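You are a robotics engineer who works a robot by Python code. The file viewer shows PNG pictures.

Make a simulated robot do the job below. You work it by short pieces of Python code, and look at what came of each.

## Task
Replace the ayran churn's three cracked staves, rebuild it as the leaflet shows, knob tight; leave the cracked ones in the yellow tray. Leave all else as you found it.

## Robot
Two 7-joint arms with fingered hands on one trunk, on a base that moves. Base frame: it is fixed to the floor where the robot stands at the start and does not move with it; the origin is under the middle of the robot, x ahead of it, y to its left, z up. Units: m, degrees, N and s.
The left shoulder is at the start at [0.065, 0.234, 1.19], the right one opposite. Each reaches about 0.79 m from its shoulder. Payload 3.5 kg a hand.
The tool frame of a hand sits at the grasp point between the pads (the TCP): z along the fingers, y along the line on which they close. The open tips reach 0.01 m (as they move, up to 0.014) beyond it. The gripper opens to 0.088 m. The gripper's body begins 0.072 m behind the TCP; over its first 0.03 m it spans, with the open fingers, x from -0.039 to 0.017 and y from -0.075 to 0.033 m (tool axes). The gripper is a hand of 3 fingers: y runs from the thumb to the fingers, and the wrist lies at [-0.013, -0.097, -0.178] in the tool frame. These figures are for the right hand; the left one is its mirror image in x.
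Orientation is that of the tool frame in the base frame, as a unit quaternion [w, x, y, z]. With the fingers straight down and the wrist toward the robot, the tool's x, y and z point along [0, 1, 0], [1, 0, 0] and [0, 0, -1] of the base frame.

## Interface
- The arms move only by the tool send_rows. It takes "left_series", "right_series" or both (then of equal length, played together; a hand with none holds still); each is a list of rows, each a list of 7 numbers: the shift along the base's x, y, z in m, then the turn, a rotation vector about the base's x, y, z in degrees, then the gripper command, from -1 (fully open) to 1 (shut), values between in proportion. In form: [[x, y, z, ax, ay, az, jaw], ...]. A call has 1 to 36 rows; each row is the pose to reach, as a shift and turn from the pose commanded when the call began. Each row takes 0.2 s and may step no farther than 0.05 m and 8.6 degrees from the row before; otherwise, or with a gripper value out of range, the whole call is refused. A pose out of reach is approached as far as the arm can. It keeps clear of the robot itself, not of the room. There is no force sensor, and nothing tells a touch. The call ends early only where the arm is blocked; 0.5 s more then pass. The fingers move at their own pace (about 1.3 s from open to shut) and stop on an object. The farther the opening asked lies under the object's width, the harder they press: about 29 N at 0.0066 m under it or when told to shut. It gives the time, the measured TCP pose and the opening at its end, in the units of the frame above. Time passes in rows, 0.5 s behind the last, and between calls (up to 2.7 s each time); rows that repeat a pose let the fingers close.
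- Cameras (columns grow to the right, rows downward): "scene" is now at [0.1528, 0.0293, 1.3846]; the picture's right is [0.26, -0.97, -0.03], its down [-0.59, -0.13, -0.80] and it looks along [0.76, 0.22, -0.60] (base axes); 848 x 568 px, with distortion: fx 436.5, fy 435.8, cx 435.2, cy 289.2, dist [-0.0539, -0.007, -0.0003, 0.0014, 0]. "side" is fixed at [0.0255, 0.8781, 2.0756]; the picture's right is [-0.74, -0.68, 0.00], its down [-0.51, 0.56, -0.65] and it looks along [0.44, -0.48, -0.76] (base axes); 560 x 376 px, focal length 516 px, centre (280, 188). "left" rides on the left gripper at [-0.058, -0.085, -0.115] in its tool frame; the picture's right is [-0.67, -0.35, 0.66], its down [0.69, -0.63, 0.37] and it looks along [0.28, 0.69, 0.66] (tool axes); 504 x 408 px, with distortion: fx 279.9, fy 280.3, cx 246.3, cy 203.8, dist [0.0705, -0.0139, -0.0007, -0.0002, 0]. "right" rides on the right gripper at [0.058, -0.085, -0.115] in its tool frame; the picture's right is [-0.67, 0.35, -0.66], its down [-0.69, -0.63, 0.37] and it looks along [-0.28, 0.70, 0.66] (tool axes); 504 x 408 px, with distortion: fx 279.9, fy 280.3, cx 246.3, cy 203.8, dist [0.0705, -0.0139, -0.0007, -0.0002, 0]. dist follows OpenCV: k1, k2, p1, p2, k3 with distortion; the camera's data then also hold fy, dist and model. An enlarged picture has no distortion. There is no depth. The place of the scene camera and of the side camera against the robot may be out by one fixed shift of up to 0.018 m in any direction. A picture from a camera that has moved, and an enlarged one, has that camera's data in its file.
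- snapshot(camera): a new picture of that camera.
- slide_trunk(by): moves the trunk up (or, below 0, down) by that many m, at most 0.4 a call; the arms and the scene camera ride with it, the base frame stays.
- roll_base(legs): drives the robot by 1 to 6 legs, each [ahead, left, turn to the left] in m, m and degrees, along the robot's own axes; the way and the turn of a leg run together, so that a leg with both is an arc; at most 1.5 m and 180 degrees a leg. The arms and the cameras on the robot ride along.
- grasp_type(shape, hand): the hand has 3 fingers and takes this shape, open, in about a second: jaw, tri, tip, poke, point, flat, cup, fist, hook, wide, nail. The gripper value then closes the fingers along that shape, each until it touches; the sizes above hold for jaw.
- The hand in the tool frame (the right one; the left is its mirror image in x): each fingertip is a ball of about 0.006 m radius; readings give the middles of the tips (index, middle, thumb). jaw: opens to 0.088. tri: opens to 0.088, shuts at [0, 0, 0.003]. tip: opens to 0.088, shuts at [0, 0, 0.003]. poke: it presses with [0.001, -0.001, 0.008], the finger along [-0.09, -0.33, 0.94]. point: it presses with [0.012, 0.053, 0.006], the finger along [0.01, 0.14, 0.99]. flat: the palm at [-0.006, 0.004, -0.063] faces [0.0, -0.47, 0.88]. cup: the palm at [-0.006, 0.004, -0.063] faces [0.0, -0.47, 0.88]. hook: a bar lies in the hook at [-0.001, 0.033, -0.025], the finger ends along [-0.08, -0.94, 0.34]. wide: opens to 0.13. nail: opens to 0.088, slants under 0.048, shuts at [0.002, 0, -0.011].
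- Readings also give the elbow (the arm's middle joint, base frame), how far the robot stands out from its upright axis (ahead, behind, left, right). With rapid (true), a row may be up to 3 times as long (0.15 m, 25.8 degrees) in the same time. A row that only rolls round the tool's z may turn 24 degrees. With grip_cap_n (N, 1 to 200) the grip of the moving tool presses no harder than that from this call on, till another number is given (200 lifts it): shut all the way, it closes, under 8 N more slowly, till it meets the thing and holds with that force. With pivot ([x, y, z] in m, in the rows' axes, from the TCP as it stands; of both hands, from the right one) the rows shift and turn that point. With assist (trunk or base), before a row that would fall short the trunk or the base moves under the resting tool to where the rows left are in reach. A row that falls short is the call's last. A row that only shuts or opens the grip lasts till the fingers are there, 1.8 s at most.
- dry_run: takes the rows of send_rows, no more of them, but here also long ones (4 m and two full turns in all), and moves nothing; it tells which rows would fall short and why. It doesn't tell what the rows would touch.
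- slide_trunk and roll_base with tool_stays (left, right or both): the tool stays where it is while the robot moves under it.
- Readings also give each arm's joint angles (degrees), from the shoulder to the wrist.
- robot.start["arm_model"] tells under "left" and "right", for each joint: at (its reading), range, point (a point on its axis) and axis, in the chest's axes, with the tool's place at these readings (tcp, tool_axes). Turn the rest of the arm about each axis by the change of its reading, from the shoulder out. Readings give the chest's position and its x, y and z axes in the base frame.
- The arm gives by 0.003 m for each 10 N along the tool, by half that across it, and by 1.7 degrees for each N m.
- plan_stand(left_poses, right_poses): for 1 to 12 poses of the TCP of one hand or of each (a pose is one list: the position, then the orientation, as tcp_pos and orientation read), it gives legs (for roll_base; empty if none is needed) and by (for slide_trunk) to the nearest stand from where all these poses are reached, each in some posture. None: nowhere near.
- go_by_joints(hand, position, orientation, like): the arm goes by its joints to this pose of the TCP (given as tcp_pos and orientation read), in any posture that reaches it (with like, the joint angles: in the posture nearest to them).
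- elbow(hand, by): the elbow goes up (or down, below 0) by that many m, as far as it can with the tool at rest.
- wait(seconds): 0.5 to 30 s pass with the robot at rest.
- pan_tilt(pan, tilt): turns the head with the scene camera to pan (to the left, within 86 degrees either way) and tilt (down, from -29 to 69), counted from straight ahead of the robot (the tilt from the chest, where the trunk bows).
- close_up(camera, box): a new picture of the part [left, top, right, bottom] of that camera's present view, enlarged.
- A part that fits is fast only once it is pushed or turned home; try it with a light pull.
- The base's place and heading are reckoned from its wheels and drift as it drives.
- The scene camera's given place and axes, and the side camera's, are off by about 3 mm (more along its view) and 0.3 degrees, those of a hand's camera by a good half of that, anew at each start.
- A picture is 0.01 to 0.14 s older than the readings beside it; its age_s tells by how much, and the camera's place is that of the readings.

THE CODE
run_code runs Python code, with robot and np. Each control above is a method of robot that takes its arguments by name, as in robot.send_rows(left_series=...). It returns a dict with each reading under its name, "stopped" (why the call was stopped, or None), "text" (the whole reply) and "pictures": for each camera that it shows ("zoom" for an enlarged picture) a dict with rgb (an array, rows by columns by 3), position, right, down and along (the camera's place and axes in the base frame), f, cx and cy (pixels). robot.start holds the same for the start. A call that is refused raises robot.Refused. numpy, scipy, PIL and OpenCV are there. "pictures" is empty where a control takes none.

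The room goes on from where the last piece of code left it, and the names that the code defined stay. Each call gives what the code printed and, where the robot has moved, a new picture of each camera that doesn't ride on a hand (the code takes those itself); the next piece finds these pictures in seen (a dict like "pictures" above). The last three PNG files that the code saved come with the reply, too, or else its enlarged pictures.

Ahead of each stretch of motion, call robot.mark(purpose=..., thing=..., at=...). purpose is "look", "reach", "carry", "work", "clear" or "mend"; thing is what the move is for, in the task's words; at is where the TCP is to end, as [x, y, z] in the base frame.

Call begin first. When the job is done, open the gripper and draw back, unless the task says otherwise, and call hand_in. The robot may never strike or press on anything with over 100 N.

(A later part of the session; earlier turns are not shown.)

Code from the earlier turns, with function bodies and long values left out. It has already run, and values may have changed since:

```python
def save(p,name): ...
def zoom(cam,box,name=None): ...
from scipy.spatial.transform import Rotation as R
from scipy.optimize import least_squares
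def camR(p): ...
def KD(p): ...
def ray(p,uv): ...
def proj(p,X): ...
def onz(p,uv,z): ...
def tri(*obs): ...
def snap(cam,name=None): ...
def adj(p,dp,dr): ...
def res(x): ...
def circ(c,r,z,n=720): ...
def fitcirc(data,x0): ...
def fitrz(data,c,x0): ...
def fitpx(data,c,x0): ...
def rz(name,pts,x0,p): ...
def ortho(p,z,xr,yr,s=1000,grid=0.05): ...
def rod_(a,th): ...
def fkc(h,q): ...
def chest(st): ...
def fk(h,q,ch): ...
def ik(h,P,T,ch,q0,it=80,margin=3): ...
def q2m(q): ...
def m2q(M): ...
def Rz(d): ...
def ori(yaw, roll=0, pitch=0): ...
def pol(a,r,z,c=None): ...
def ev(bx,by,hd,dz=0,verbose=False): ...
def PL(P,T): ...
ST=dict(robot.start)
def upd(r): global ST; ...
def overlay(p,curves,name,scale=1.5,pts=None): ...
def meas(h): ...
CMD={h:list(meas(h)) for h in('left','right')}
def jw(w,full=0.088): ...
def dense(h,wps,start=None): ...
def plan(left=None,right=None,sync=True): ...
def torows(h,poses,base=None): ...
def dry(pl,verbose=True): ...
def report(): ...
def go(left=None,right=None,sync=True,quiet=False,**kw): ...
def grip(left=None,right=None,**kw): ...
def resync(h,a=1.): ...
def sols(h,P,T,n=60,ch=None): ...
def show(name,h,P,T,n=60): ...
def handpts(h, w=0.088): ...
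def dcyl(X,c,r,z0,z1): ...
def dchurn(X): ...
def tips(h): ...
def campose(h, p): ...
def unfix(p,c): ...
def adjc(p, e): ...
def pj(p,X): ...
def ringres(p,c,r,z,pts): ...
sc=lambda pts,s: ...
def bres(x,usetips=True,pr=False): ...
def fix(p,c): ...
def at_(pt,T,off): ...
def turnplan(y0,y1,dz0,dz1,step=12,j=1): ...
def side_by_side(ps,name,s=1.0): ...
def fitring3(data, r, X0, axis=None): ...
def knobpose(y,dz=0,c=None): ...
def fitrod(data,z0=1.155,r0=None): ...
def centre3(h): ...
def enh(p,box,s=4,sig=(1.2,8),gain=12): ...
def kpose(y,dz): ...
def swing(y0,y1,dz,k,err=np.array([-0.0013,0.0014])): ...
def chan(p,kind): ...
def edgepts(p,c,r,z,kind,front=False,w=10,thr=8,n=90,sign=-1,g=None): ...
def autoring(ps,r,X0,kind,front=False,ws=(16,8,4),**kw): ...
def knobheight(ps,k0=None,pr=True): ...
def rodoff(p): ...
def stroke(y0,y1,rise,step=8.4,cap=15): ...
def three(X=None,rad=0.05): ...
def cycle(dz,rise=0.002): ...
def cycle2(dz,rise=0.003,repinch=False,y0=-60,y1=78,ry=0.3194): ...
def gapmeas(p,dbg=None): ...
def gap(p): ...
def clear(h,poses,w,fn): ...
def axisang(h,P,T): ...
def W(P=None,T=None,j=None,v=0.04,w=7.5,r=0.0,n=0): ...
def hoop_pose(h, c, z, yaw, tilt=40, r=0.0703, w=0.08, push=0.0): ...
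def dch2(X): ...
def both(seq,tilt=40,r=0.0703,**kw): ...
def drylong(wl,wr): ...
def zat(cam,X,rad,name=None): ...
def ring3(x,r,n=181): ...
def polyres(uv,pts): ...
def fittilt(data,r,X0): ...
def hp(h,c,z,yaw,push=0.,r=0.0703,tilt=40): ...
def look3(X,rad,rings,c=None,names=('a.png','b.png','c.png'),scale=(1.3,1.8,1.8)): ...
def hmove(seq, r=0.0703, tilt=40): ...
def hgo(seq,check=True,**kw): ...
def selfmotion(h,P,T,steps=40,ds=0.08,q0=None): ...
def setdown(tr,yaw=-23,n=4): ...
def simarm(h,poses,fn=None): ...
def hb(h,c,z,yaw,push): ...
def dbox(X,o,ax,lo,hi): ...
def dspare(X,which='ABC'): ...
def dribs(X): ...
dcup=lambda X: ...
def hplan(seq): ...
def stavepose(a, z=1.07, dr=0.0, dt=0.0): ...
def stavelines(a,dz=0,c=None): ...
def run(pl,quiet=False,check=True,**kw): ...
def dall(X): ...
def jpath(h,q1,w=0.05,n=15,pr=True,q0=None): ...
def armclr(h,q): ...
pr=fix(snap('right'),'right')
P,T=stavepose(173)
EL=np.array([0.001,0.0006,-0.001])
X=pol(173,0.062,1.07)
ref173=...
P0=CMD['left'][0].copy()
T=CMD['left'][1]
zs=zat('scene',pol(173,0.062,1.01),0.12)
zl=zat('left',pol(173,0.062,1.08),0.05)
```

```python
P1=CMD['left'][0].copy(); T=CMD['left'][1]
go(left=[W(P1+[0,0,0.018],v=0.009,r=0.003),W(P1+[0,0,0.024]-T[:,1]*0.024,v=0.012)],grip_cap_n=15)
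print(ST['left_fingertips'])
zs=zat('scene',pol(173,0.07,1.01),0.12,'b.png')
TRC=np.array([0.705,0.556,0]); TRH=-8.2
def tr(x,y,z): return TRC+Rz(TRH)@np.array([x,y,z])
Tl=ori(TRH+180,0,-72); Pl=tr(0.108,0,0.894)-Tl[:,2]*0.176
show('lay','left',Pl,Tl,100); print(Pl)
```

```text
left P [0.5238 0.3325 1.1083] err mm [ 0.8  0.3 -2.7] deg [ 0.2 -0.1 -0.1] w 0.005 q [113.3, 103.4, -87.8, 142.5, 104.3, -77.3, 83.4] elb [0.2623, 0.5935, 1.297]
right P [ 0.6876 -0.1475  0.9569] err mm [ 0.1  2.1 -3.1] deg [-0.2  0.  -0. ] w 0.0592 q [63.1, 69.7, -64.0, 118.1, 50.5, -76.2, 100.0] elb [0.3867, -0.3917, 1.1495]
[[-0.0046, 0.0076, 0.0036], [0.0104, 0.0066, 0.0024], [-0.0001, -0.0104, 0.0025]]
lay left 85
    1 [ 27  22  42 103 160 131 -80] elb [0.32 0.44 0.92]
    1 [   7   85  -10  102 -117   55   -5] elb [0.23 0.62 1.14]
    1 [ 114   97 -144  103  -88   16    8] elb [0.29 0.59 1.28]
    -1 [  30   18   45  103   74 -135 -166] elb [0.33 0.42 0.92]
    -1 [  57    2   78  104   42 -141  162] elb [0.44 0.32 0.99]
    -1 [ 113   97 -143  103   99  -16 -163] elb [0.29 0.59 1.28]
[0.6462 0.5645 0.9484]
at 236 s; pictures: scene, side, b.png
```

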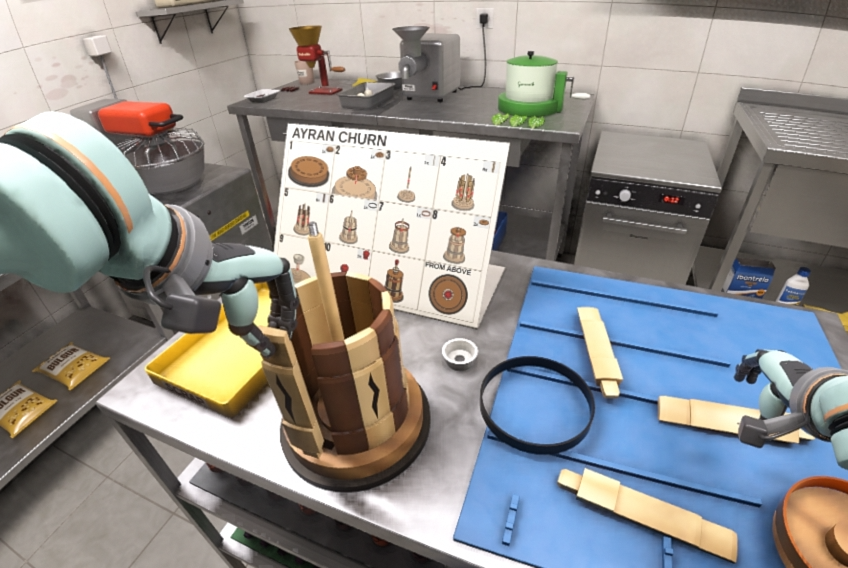

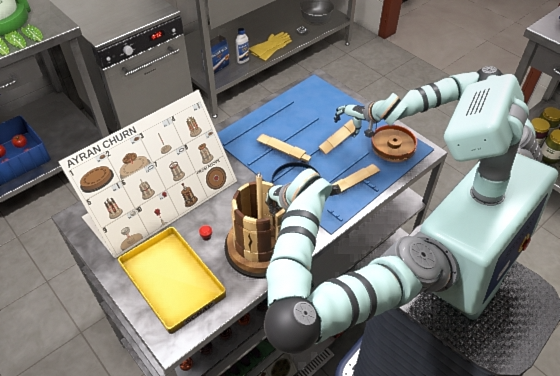

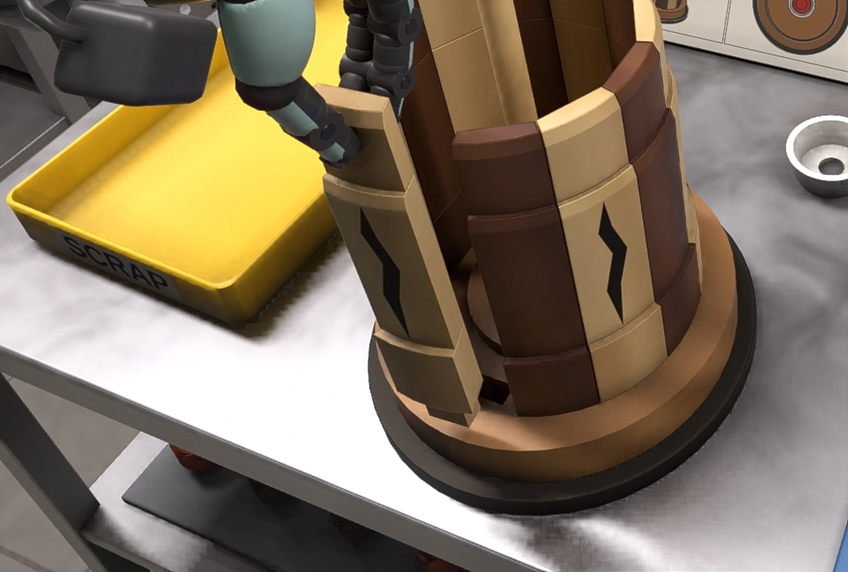

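```python
out173=dict(scene=zat('scene',pol(173,0.07,1.01),0.12),foot=zat('scene',pol(173,0.07,0.93),0.04,'a.png'),left=zat('left',meas('left')[0]+[0,0,-0.06],0.085,'b.png'),raw=fix(snap('left'),'left'),meas=meas('left'),tips=ST['left_fingertips'])
SP=np.array([(x,y,z) for z in np.linspace(-0.011,0.154,12) for x,y in((-.015,.004),(.015,.004),(-.018,-.012),(.018,-.012))]+[(x,y,0.176) for x in(-.009,.009) for y in(.001,-.011)])
def dtray(X):
    o=tr(0,0,0); A=Rz(TRH)
    return np.minimum.reduce([dbox(X,o,A,(-.129,-.083,.88),(-.122,.083,.914)),dbox(X,o,A,(.122,-.083,.88),(.129,.083,.914)),dbox(X,o,A,(-.129,-.083,.88),(.129,-.076,.914)),dbox(X,o,A,(-.129,.076,.88),(.129,.083,.914)),dbox(X,o,A,(-.129,-.083,.88),(.129,.083,.887))])
def sclr(poses,fn): return [round(float(fn(SP@T.T+p).min()),3) for p,T,j in poses]
def traypath(lane,first):
    Tl=ori(TRH+180,0,-72); tip=tr(0.106,lane,0.8875)-Tl@np.array([0,0.001,0.176])
    T3=ori(-172,0,-60)
    return first+[W(tr(-0.10,lane*0.6-0.045,1.10),ori(-110,0,-26),r=0.04,w=8),W(tr(0.095,lane,0.925)-T3[:,2]*0.176,T3,r=0.02,w=8),W(tip+[0,0,0.008],Tl,v=0.02,w=6),W(tip,Tl,v=0.006)]
for lane in(-0.048,0,0.048):
    pl=plan(left=traypath(lane,[W((0.525,0.405,1.118),ori(-38,0,-3),r=0.03,v=0.03,w=8)])); r=dry(pl,False)
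    print(lane,len(pl['left']),[l for l in r['text'].split('\n') if 'fingertips' not in l],simarm('left',pl['left']))
    print(sclr(pl['left'],dch2)); print(sclr(pl['left'],dtray)); print(clear('left',pl['left'],0.01,dtray),clear('left',pl['left'],0.01,dch2))
```

```text
-0.048 28 ['every row is in reach'] (0.082, array([  70.,  101.,  -92.,  113.,   76.,  -30., -136.]))
[0.011, 0.019, 0.027, 0.035, 0.045, 0.054, 0.059, 0.065, 0.07, 0.076, 0.081, 0.084, 0.086, 0.086, 0.086, 0.084, 0.082, 0.077, 0.073, 0.07, 0.068, 0.068, 0.071, 0.079, 0.09, 0.092, 0.093, 0.091]
[0.138, 0.121, 0.105, 0.088, 0.071, 0.054, 0.039, 0.027, 0.025, 0.025, 0.025, 0.025, 0.03, 0.041, 0.045, 0.044, 0.042, 0.04, 0.039, 0.038, 0.036, 0.027, 0.019, 0.012, 0.011, 0.011, 0.006, 0.0]
0.012 0.021
0 28 ['every row is in reach'] (0.111, array([  70.,  102.,  -93.,  104.,   95.,  -26., -159.]))
[0.011, 0.019, 0.028, 0.036, 0.047, 0.058, 0.066, 0.075, 0.084, 0.092, 0.1, 0.108, 0.113, 0.116, 0.117, 0.118, 0.117, 0.114, 0.113, 0.112, 0.113, 0.114, 0.118, 0.127, 0.133, 0.136, 0.137, 0.135]
[0.138, 0.121, 0.105, 0.088, 0.069, 0.05, 0.034, 0.026, 0.025, 0.025, 0.025, 0.026, 0.031, 0.041, 0.039, 0.034, 0.033, 0.033, 0.037, 0.038, 0.038, 0.037, 0.026, 0.019, 0.013, 0.012, 0.006, 0.0]
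0.012 0.021
0.048 28 ['every row is in reach'] (0.146, array([  11.,   89.,  -18.,   92.,  103.,  -48., -171.]))
[0.011, 0.019, 0.028, 0.036, 0.05, 0.062, 0.073, 0.084, 0.097, 0.108, 0.12, 0.131, 0.14, 0.146, 0.149, 0.152, 0.152, 0.152, 0.153, 0.155, 0.157, 0.16, 0.166, 0.174, 0.177, 0.181, 0.183, 0.182]
[0.138, 0.121, 0.105, 0.088, 0.067, 0.046, 0.03, 0.026, 0.025, 0.025, 0.025, 0.027, 0.031, 0.026, 0.02, 0.017, 0.015, 0.013, 0.012, 0.011, 0.012, 0.016, 0.02, 0.018, 0.013, 0.012, 0.006, 0.0]
0.012 0.021
at 236 s; pictures: scene, side, a.png, b.png
```

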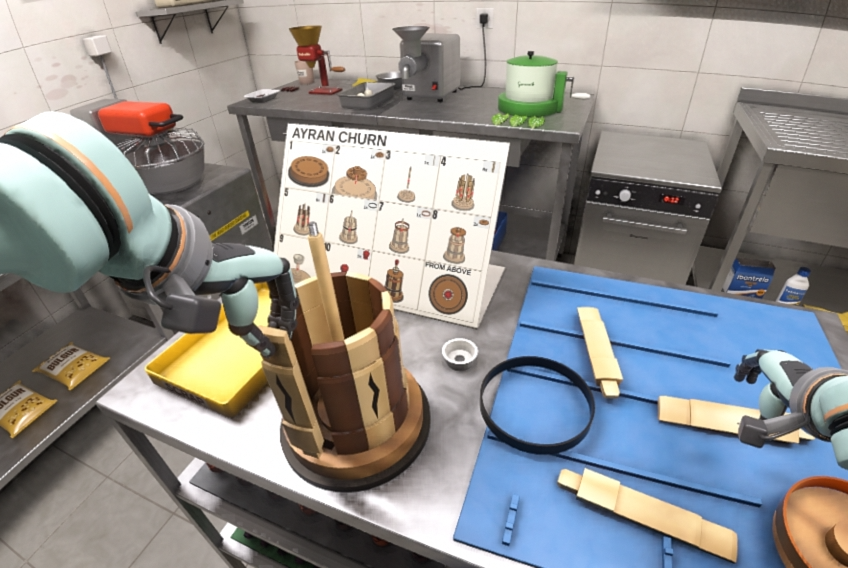

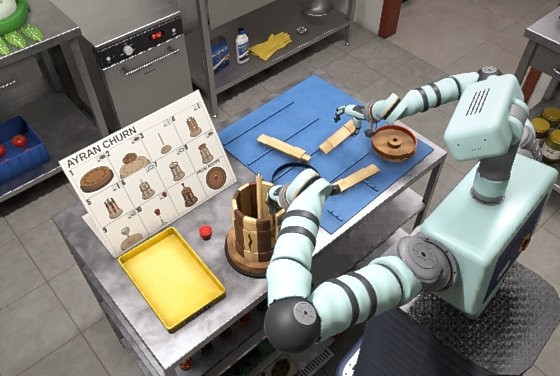

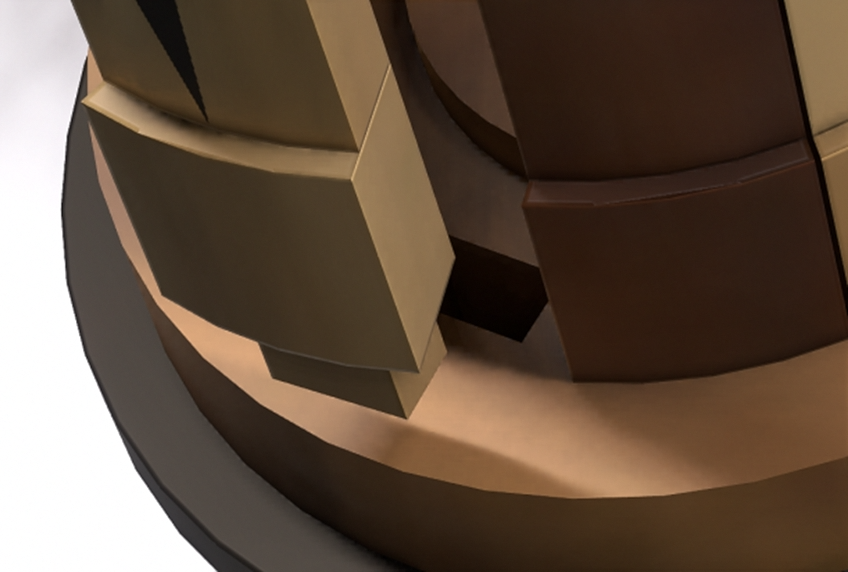

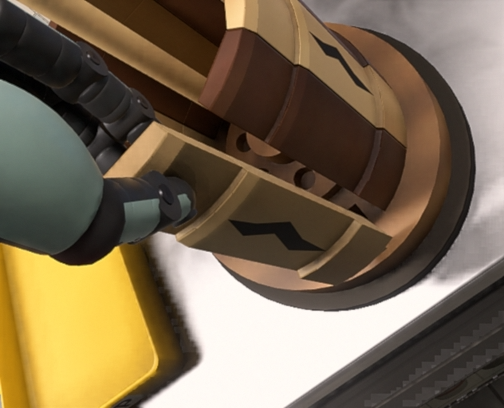

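```python
pl=plan(left=traypath(-0.048,[W((0.525,0.405,1.118),ori(-38,0,-3),r=0.03,v=0.03,w=8)]))
robot.mark(purpose='carry',thing='cracked stave to the yellow tray',at=[float(v) for v in pl['left'][-1][0]])
run(pl); print(ST['left_fingertips'])
P,T=meas('left'); XS=SP@T.T+P
zs=zat('scene',tr(0,0,0.9),0.13); overlay(zs,[],'a.png',1.3,np.r_[XS,tips('left')])
zl=fix(snap('left'),'left'); overlay(zl,[],'b.png',2,XS)
zd=zat('side',tr(-0.03,0,0.92),0.16); overlay(zd,[],'c.png',1.5,XS[-4:])
```

```text
left P [0.6368 0.5197 0.9411] err mm [-0.9  2.5 -1.7] deg [-0.   0.1 -0. ] w 0.0062 q [73.9, 101.8, -95.3, 113.8, 76.3, -29.6, -135.6] elb [0.2674, 0.6055, 1.2434]
right P [ 0.6883 -0.1475  0.9578] err mm [ 0.8  2.1 -2.2] deg [-0.2  0.  -0. ] w 0.0592 q [63.3, 69.8, -63.9, 118.3, 50.9, -76.5, 100.1] elb [0.3872, -0.3934, 1.147]
[[-0.0046, 0.0076, 0.0036], [0.0097, 0.0065, 0.0031], [-0.0001, -0.0104, 0.0025]]
at 243 s; pictures: scene, side, a.png, b.png, c.png
```

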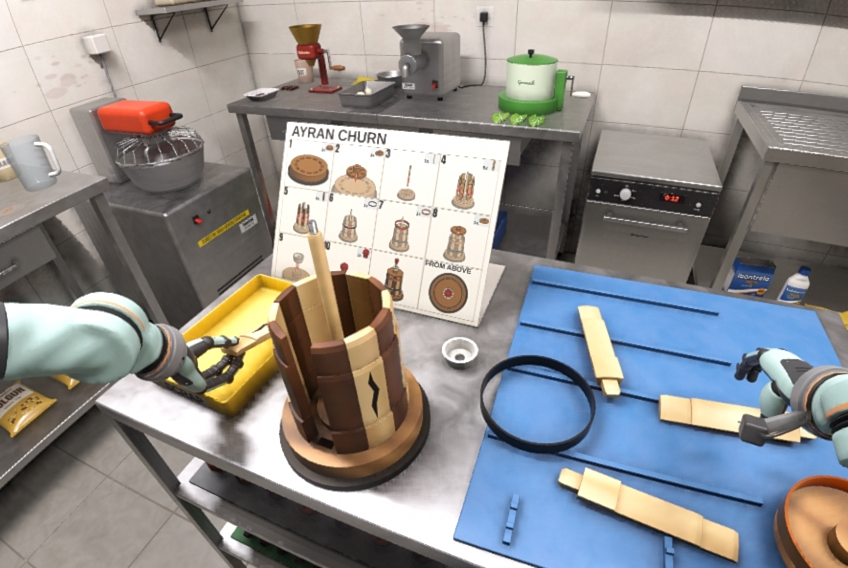

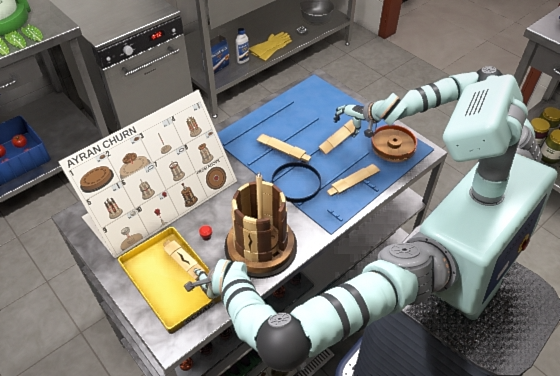

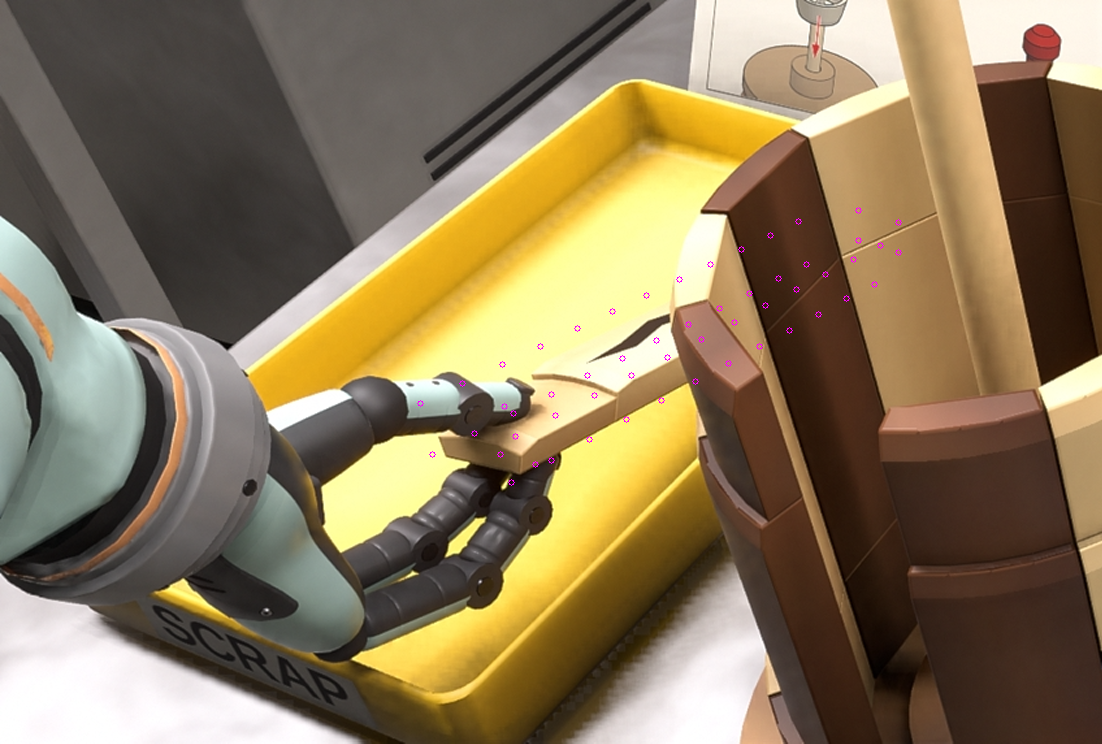

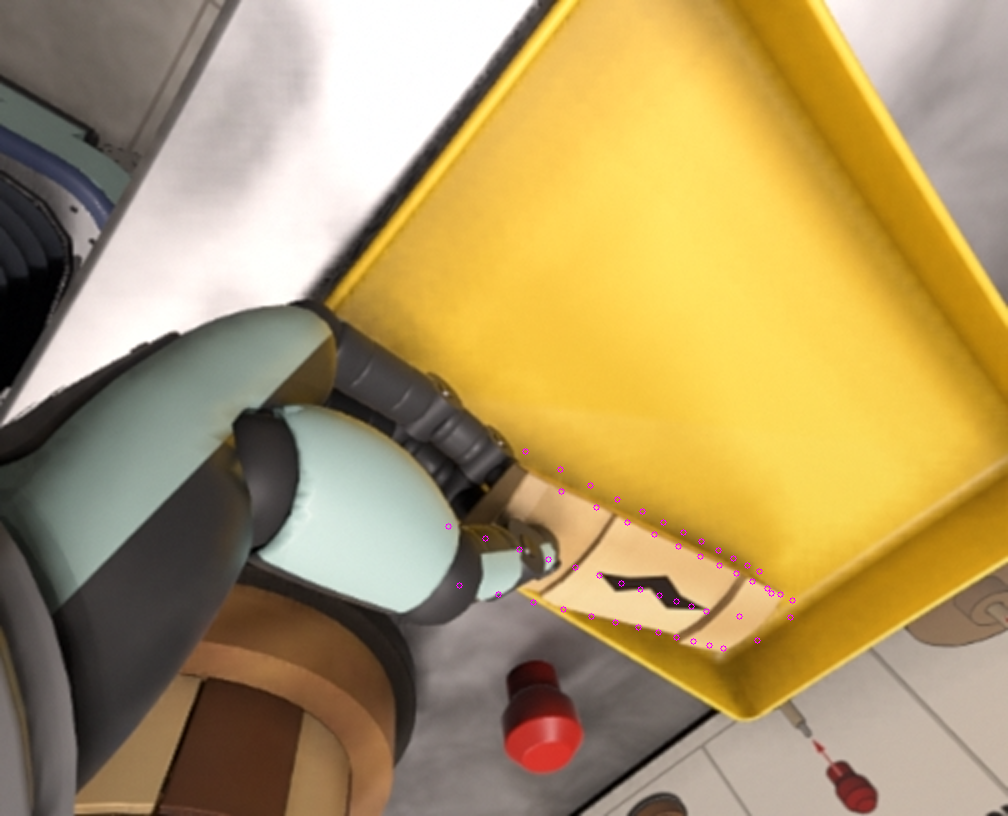

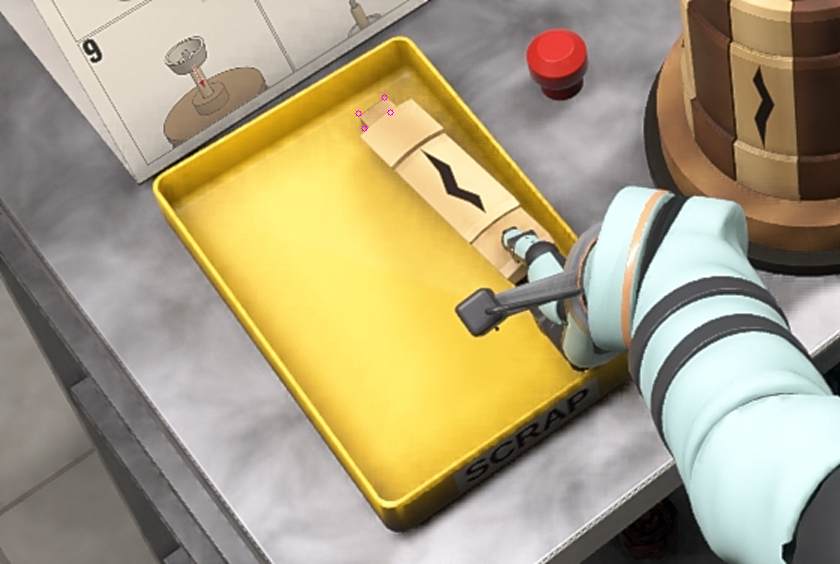

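```python
def release(lane):
    Tr=ori(TRH+180,0,-48); off=np.array([0,0.0285,0.003]); j=jw(0.045)
    return [W(None,None,jw(0.025),n=2),W(at_(tr(-0.073,lane,0.9065),Tr,off),Tr,j,v=0.01,w=6,r=0.004),W(at_(tr(-0.092,lane,0.913),Tr,off),v=0.01,r=0.008),W(at_(tr(-0.10,lane,0.97),Tr,off),ori(TRH+180+10,0,-42),v=0.025)]
pl=plan(left=release(-0.048)); print(len(pl['left']),[clear('left',[x],0.045*(1-x[2])/(1-jw(0.045)),dtray) for x in pl['left']],simarm('left',pl['left']))
robot.mark(purpose='clear',thing='cracked stave in the yellow tray',at=[float(v) for v in pl['left'][-1][0]])
run(pl)
zd=zat('side',tr(-0.03,0,0.92),0.16,'c.png'); zl=snap('left','b.png')
```

```text
11 [0.011, 0.008, 0.009, 0.011, 0.01, 0.01, 0.01, 0.008, 0.014, 0.032, 0.054] (0.089, array([  93.,   96.,  -96.,  103.,  124.,  -82., -130.]))
left P [0.615  0.5204 0.9925] err mm [-0.8  0.  -0.7] deg [-0.5 -0.2 -0.3] w 0.0445 q [94.5, 96.4, -97.5, 103.9, 124.5, -81.5, -131.1] elb [0.3007, 0.5912, 1.2626]
right P [ 0.6884 -0.148   0.9578] err mm [ 0.9  1.6 -2.2] deg [-0.2  0.  -0. ] w 0.0593 q [63.4, 69.9, -63.8, 118.5, 51.1, -76.6, 100.1] elb [0.3871, -0.3932, 1.1449]
at 246 s; pictures: scene, side, c.png, b.png
```

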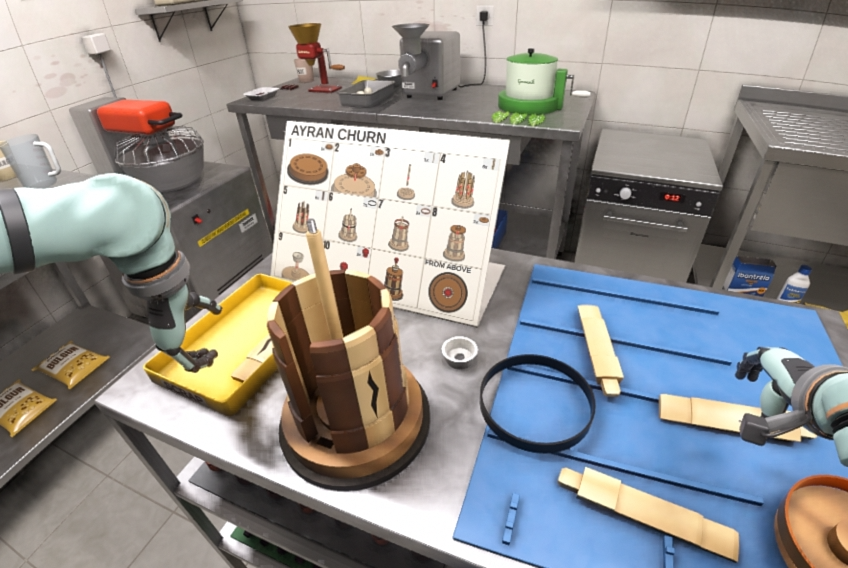

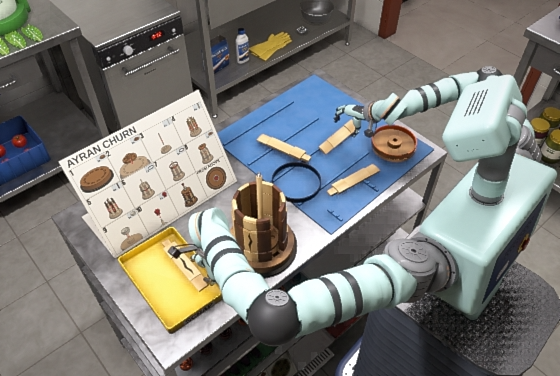

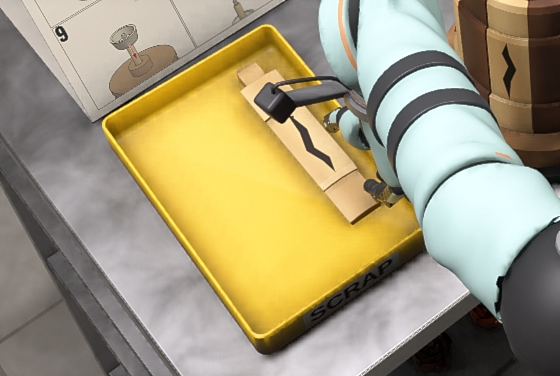

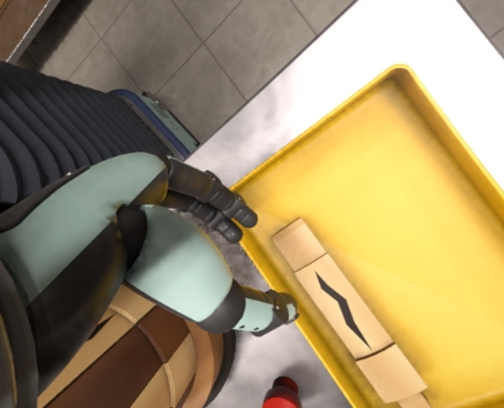

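```python
def smodel():
    L=[]; s=np.sin(np.radians(14.8)); c=np.cos(np.radians(14.8))
    prof=[(0,.0737),(.041,.0737),(.041,.070),(.122,.070),(.128,.066),(.158,.066),(.165,.0635)]
    for sg in(-1,1):
        pts=np.array([(u,sg*r*s,r*c-.0555) for u,r in prof]); L+=[np.linspace(a,b,40) for a,b in zip(pts[:-1],pts[1:])]
        L+=[np.linspace((0,sg*.0147,0),(.165,sg*.0147,0),120),np.linspace((0,sg*.0147,0),pts[0],15),np.linspace((.165,sg*.0147,0),pts[-1],10)]
    for u,r in(prof[0],prof[1],prof[3],prof[6]):
        b=np.radians(np.linspace(-14.8,14.8,40)); L.append(np.c_[np.full(40,u),r*np.sin(b),r*np.cos(b)-.0555])
    L+=[np.linspace((u,-.0147,0),(u,.0147,0),30) for u in(0,.165)]
    return L
SM=smodel()
def sframe(foot,head,roll=0,pitch=0): return np.array(foot,float),Rz(head)@R.from_euler('y',-pitch,degrees=True).as_matrix()@R.from_euler('x',roll,degrees=True).as_matrix()
def slines(F): return [l@F[1].T+F[0] for l in SM]
FB=sframe((0.709,-0.227,0.895),88.7,-27)
zr=zat('right',np.array([0.703,-0.145,0.9]),0.085); zs=zat('scene',np.array([0.703,-0.145,0.9]),0.075); zd=zat('side',np.array([0.703,-0.145,0.9]),0.1)
overlay(zr,slines(FB),'a.png',2); overlay(zs,slines(FB),'b.png',1.3); overlay(zd,slines(FB),'c.png',1.5)
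```

```text
at 246 s; pictures: a.png, b.png, c.png
```

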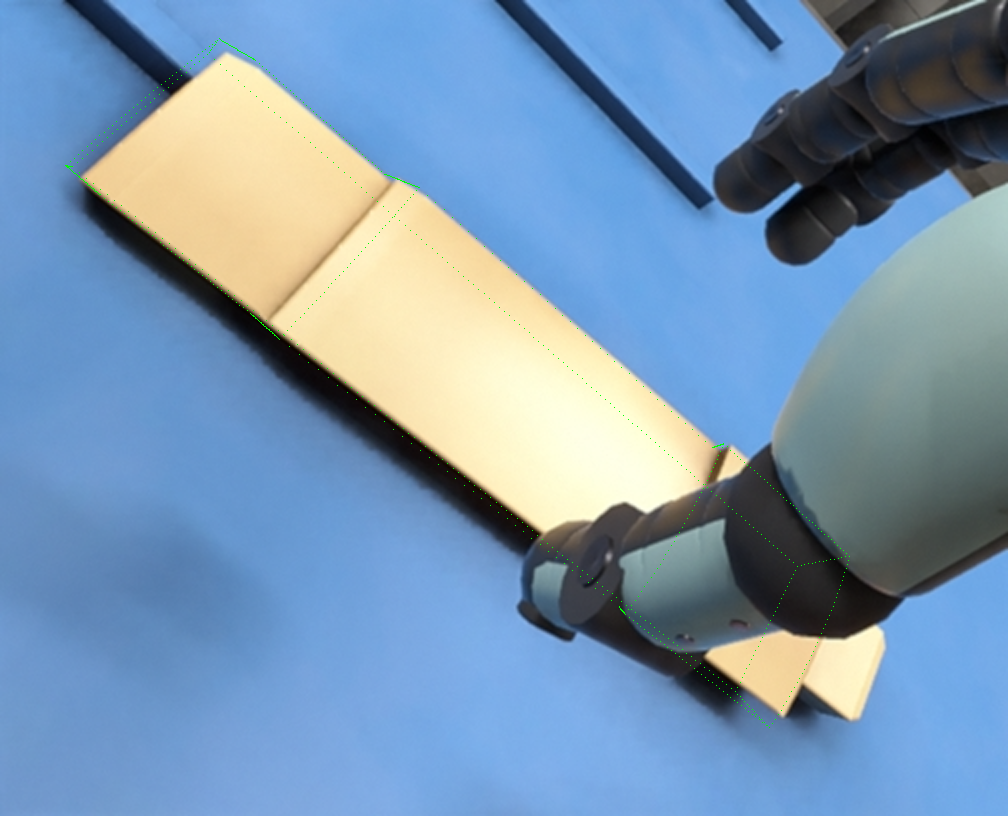

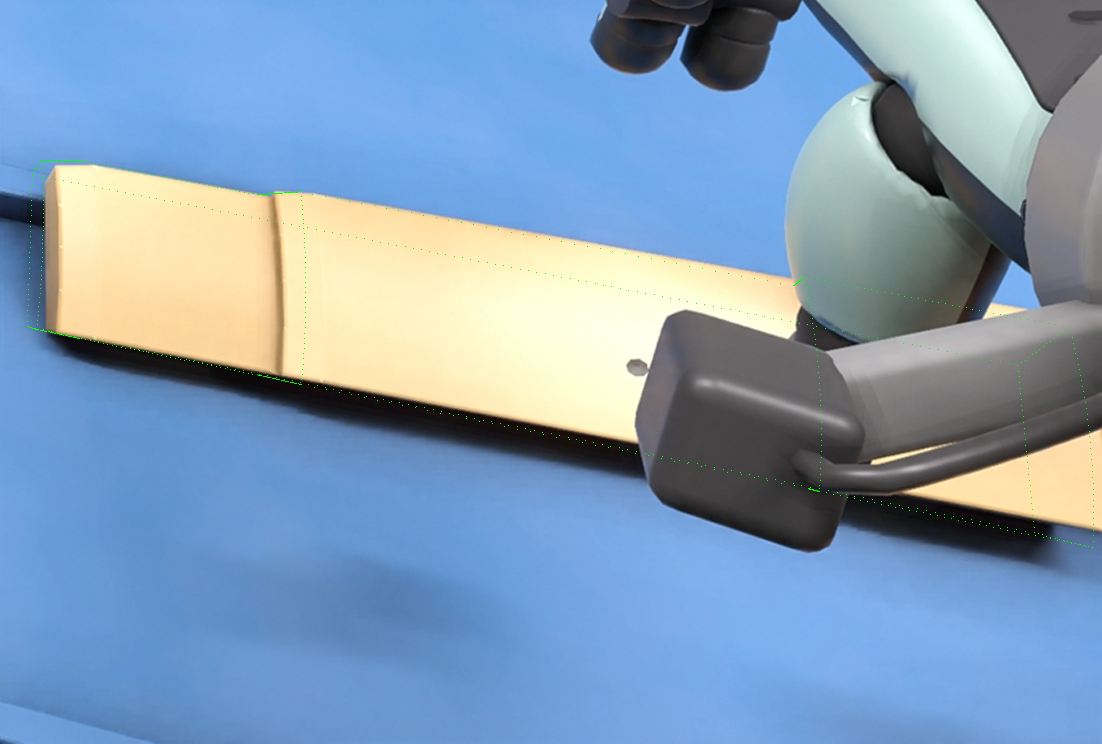

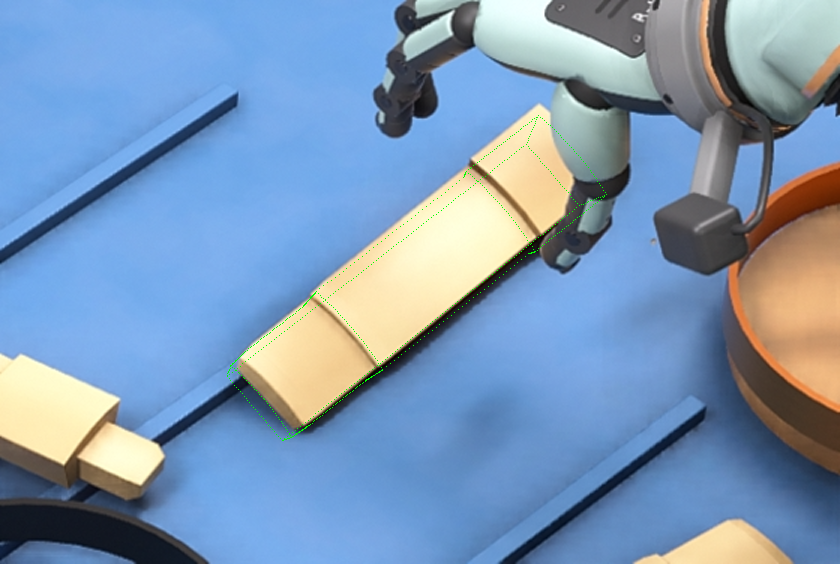

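```python
S148,C148=np.sin(np.radians(14.8)),np.cos(np.radians(14.8))
def sp(u,sg,r=None): return np.array([u,sg*.0147,0]) if r is None else np.array([u,sg*r*S148,r*C148-.0555])
def fitstave(obs,F0,pr=True,prior=None):
    def mk(x): return F0[0]+x[:3],F0[1]@R.from_rotvec(x[3:]).as_matrix()
    def f(x):
        F=mk(x); o=[]
        for p,s,pts in obs:
            for m,uv in pts:
                X=F[1]@m+F[0]; o+=list((proj(p,X)[0]-((np.array(uv)+.5)/s-.5))*np.linalg.norm(X-p['position'])/p['f']*1000)
        if prior: o+=list(prior(F))
        return np.array(o)
    s=least_squares(f,np.zeros(6),loss='soft_l1',f_scale=.7,x_scale=[.001]*3+[.01]*3); F=mk(s.x)
    if pr: print('foot',np.round(F[0],4),'yaw,pitch,roll',np.round(R.from_matrix(F[1]).as_euler('ZYX',degrees=True),1),'res',np.round(s.fun,1))
    return F
obs=[(zr,2,[(sp(.165,1,.0635),(83,178)),(sp(.165,-1,.0635),(227,53)),(sp(.158,-1,.066),(262,70)),(sp(.128,-1,.066),(390,183)),(sp(.128,1,.066),(271,320)),(sp(.041,-1,.0737),(730,446)),(sp(0,1,.0737),(785,716))]),
     (zs,1.3,[(sp(.165,1,.0635),(60,333)),(sp(.165,-1,.0635),(57,167)),(sp(.158,-1,.066),(97,165)),(sp(.128,1,.066),(281,374))]),
     (zd,1.5,[(sp(.165,-1,.0635),(240,360)),(sp(.165,1,.0635),(302,428)),(sp(.128,-1,.066),(315,295)),(sp(.128,1,.066),(379,366)),(sp(.041,-1,.0737),(471,160)),(sp(.041,1,.0737),(540,236)),(sp(0,-1,.0737),(540,104))])]
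FB1=fitstave(obs[:1],FB); FB2=fitstave(obs[:2],FB); FB3=fitstave(obs,FB)
for F in(FB1,FB2,FB3): print(np.round([F[1]@sp(u,sg)+F[0] for u in(0,.165) for sg in(1,-1)],4).tolist())
overlay(zr,slines(FB3),'a.png',2); overlay(zs,slines(FB3),'b.png',1.3)
```

```text
foot [ 0.712  -0.2297  0.8938] yaw,pitch,roll [ 89.9  -0.2 -22.1] res [-0.4 -0.1  0.  -0.2  0.6  0.5  0.6 -0.1 -0.4  0.3 -0.3 -1.4  0.1  0.2]
foot [ 0.712  -0.2297  0.8933] yaw,pitch,roll [ 90.3  -0.8 -21.2] res [-0.4 -0.1  0.  -0.3  0.6  0.4  0.7  0.  -0.1  0.5 -0.4 -1.3  0.1  0.2 -0.1 -0.1 -0.4 -0.2  0.4  0.3 -0.1  0.1]
foot [ 0.7097 -0.2298  0.8977] yaw,pitch,roll [ 89.8   0.2 -23.6] res [-0.8 -0.1  0.2 -0.9  0.8 -0.2  1.4 -0.4 -0.2  0.6  2.  -0.8  2.5  2.1  0.2  0.1  0.4 -0.5  1.2  0.   0.6  0.3 -0.2  0.4  0.5  0.5 -2.2  2.2 -1.4  1.9 -1.1  0.6  0.3  0.7 -0.6  0.2]
[[0.6984, -0.2297, 0.8883], [0.7256, -0.2298, 0.8994], [0.6986, -0.0647, 0.8888], [0.7258, -0.0648, 0.8999]]
[[0.6983, -0.2297, 0.888], [0.7257, -0.2297, 0.8986], [0.6973, -0.0648, 0.8903], [0.7248, -0.0648, 0.9009]]
[[0.6963, -0.2298, 0.8918], [0.7232, -0.2298, 0.9036], [0.6968, -0.0648, 0.8912], [0.7237, -0.0648, 0.903]]
at 246 s; pictures: a.png, b.png
```

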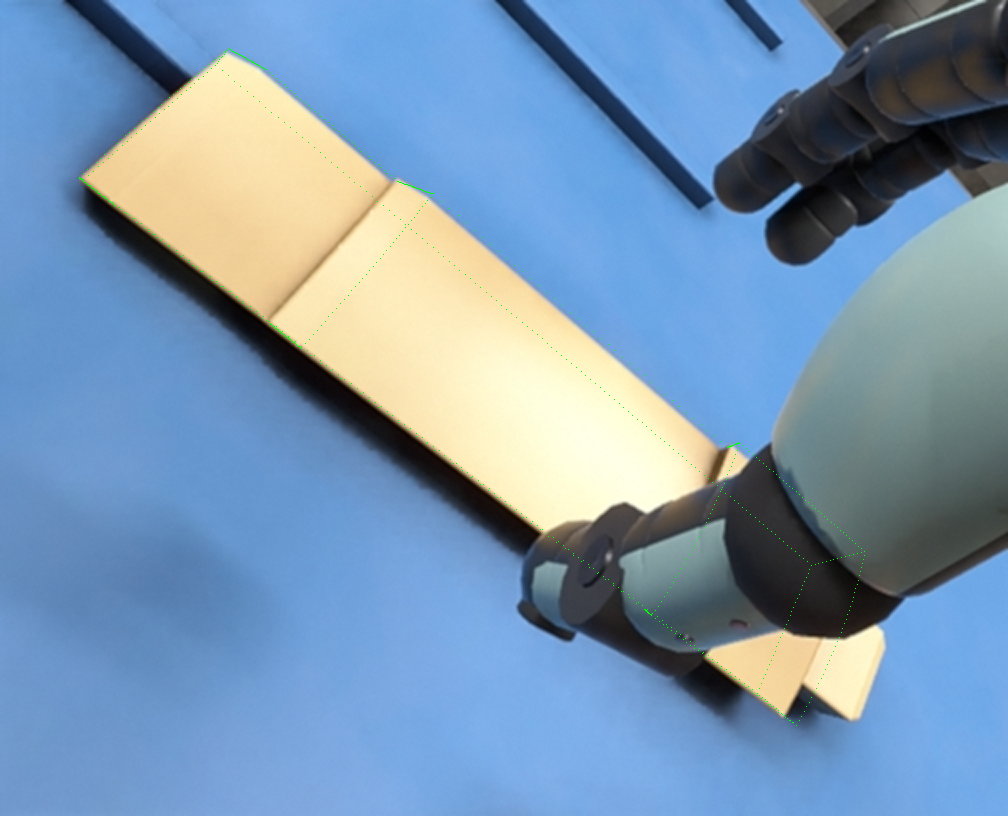

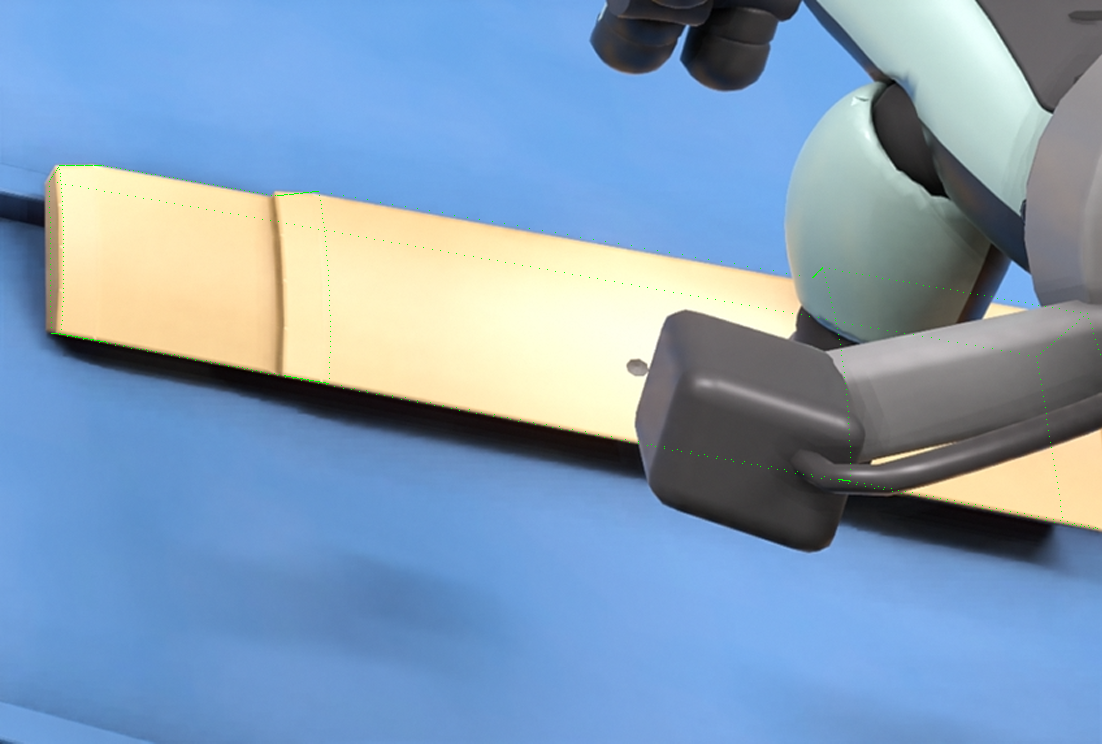

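```python
def dlid(X): return dcyl(X,np.array([0.5558,-0.2361]),0.072,0.87,0.927)
def denv(X,sp_='AC'): return np.minimum.reduce([dch2(X),dcup(X),dlid(X),dcyl(X,np.array([0.681,0.095]),0.075,0.87,0.913),dcyl(X,np.array([0.745,0.399]),0.018,0.87,0.925),dtray(X)]+([dspare(X,sp_)] if sp_ else []))
FB=FB1
TB=ori(-0.1,0,18)
gpt=FB[1]@np.array([0.027,0,0.0098])+FB[0]; PB=at_(gpt,TB,[-0.001,-0.001,0.003]); print(gpt,PB)
for w in(0.05,0.036): print([np.round(PB+TB@np.array([0,s*(w/2+.006),.002]),4) for s in(-1,1)])
print('lid',clear('right',[(PB,TB,0)],0.05,dlid))
relB=(TB.T@(FB[0]-PB),TB.T@FB[1])
def upright(top,yaw):
    # stave frame standing upright, outer face toward yaw+180; top: middle of the top edge of its inner face
    h=Rz(yaw)[:,0]; u=np.array([0,0,1.]); n=-h; M=np.c_[u,np.cross(n,u),n]; return np.array(top)-0.165*u,M
def handfor(F,rel): T=F[1]@rel[1].T; return F[0]-T@rel[0],T
def toppinch(F,du=0.151):
    T=np.c_[F[1][:,1]*0,-F[1][:,2],-F[1][:,0]]; T[:,0]=np.cross(T[:,1],T[:,2]); return at_(F[0]+F[1]@[du,0,0.0052],T,[0.001,-0.0015,0.003]),T
for top,yaw in(((0.64,0.10,1.16),15),((0.62,0.14,1.15),20),((0.61,0.15,1.15),30),((0.62,0.12,1.15),35)):
    F=upright(top,yaw); PR,TR=handfor(F,relB); PLf,TL_=toppinch(F)
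    CM=CMD['right']; CMD['right']=[PB,TB]
    pl=plan(right=[W(PB+[0,0,0.05],r=0.02),W(PB+[-0.01,0.1,0.11],R.from_rotvec(0.35*R.from_matrix(TR@TB.T).as_rotvec()).as_matrix()@TB,r=.04),W(PR,TR)]); CMD['right']=CM
    print(top,yaw,len(pl['right']),simarm('right',pl['right'],denv),clear('right',pl['right'][1:],0.036,denv),'every row' in dry(pl,False)['text'])
    show('L','left',PLf,TL_,40)
```

```text
[ 0.7083 -0.2028  0.903 ] [ 0.7083 -0.2018  0.9062]
[array([ 0.6795, -0.2017,  0.8947]), array([ 0.7384, -0.2018,  0.9138])]
[array([ 0.6861, -0.2017,  0.8969]), array([ 0.7318, -0.2018,  0.9117])]
lid 0.025
(0.64, 0.1, 1.16) 15 15 (0.052, array([ 19., -12., -43., 105., -54., -84., 171.])) 0.063 False
L left 14
    1 [ 107   38  -66   99 -158  130 -134] elb [0.49 0.36 1.28]
    1 [ 126   42  -91   99 -126  101 -113] elb [0.45 0.36 1.36]
    1 [ 160   27 -136   98  -74   54 -106] elb [0.35 0.26 1.46]
    -1 [  95   30  -48   98  126 -161  157] elb [0.51 0.35 1.21]
    -1 [ 108   39  -67   99  117 -129  140] elb [0.49 0.36 1.28]
    -1 [ 160   26 -138   98  136  -52  101] elb [0.35 0.25 1.46]
(0.62, 0.14, 1.15) 20 15 (0.053, array([ 16., -15., -47., 102., -58., -80., 171.])) 0.063 False
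L left 15
    1 [ 104   44  -65  108 -160  137 -131] elb [0.49 0.4  1.27]
    1 [ 116   48  -80  108 -140  117 -116] elb [0.47 0.4  1.32]
    1 [ 122   49  -86  108 -133  110 -111] elb [0.45 0.39 1.34]
    -1 [  97   41  -56  108  129 -153  161] elb [0.5  0.39 1.23]
    -1 [ 107   46  -68  108  121 -132  149] elb [0.48 0.4  1.28]
    -1 [ 134   48 -102  108  118  -93  133] elb [0.43 0.38 1.39]
(0.61, 0.15, 1.15) 30 15 (0.058, array([ 21.,  -4., -52., 109., -44., -82., 171.])) 0.063 True
L left 13
    1 [ 111   45  -72  108 -155  138 -121] elb [0.48 0.39 1.3 ]
    1 [ 116   47  -79  108 -144  128 -113] elb [0.47 0.39 1.32]
    1 [ 125   48  -90  108 -132  115 -104] elb [0.45 0.39 1.36]
    -1 [ 107   44  -67  108  133 -145  169] elb [0.48 0.39 1.28]
    -1 [ 114   46  -77  108  128 -131  160] elb [0.47 0.39 1.31]
    -1 [ 119   47  -83  108  126 -123  156] elb [0.46 0.39 1.34]
(0.62, 0.12, 1.15) 35 14 (0.062, array([ 24.,   7., -51., 116., -34., -81., 171.])) 0.064 True
L left 17
    1 [ 112   38  -73  100 -158  142 -121] elb [0.49 0.36 1.3 ]
    1 [ 121   40  -85  100 -139  125 -107] elb [0.47 0.35 1.34]
    1 [ 144   36 -114  100 -104   91  -92] elb [0.41 0.31 1.42]
    -1 [ 115   39  -76  100  131 -137  167] elb [0.48 0.35 1.31]
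    -1 [ 116   39  -77  100  131 -135  166] elb [0.48 0.35 1.31]
    -1 [ 165   19 -143   99  149  -60  116] elb [0.33 0.22 1.46]
at 246 s; pictures: scene, side
```

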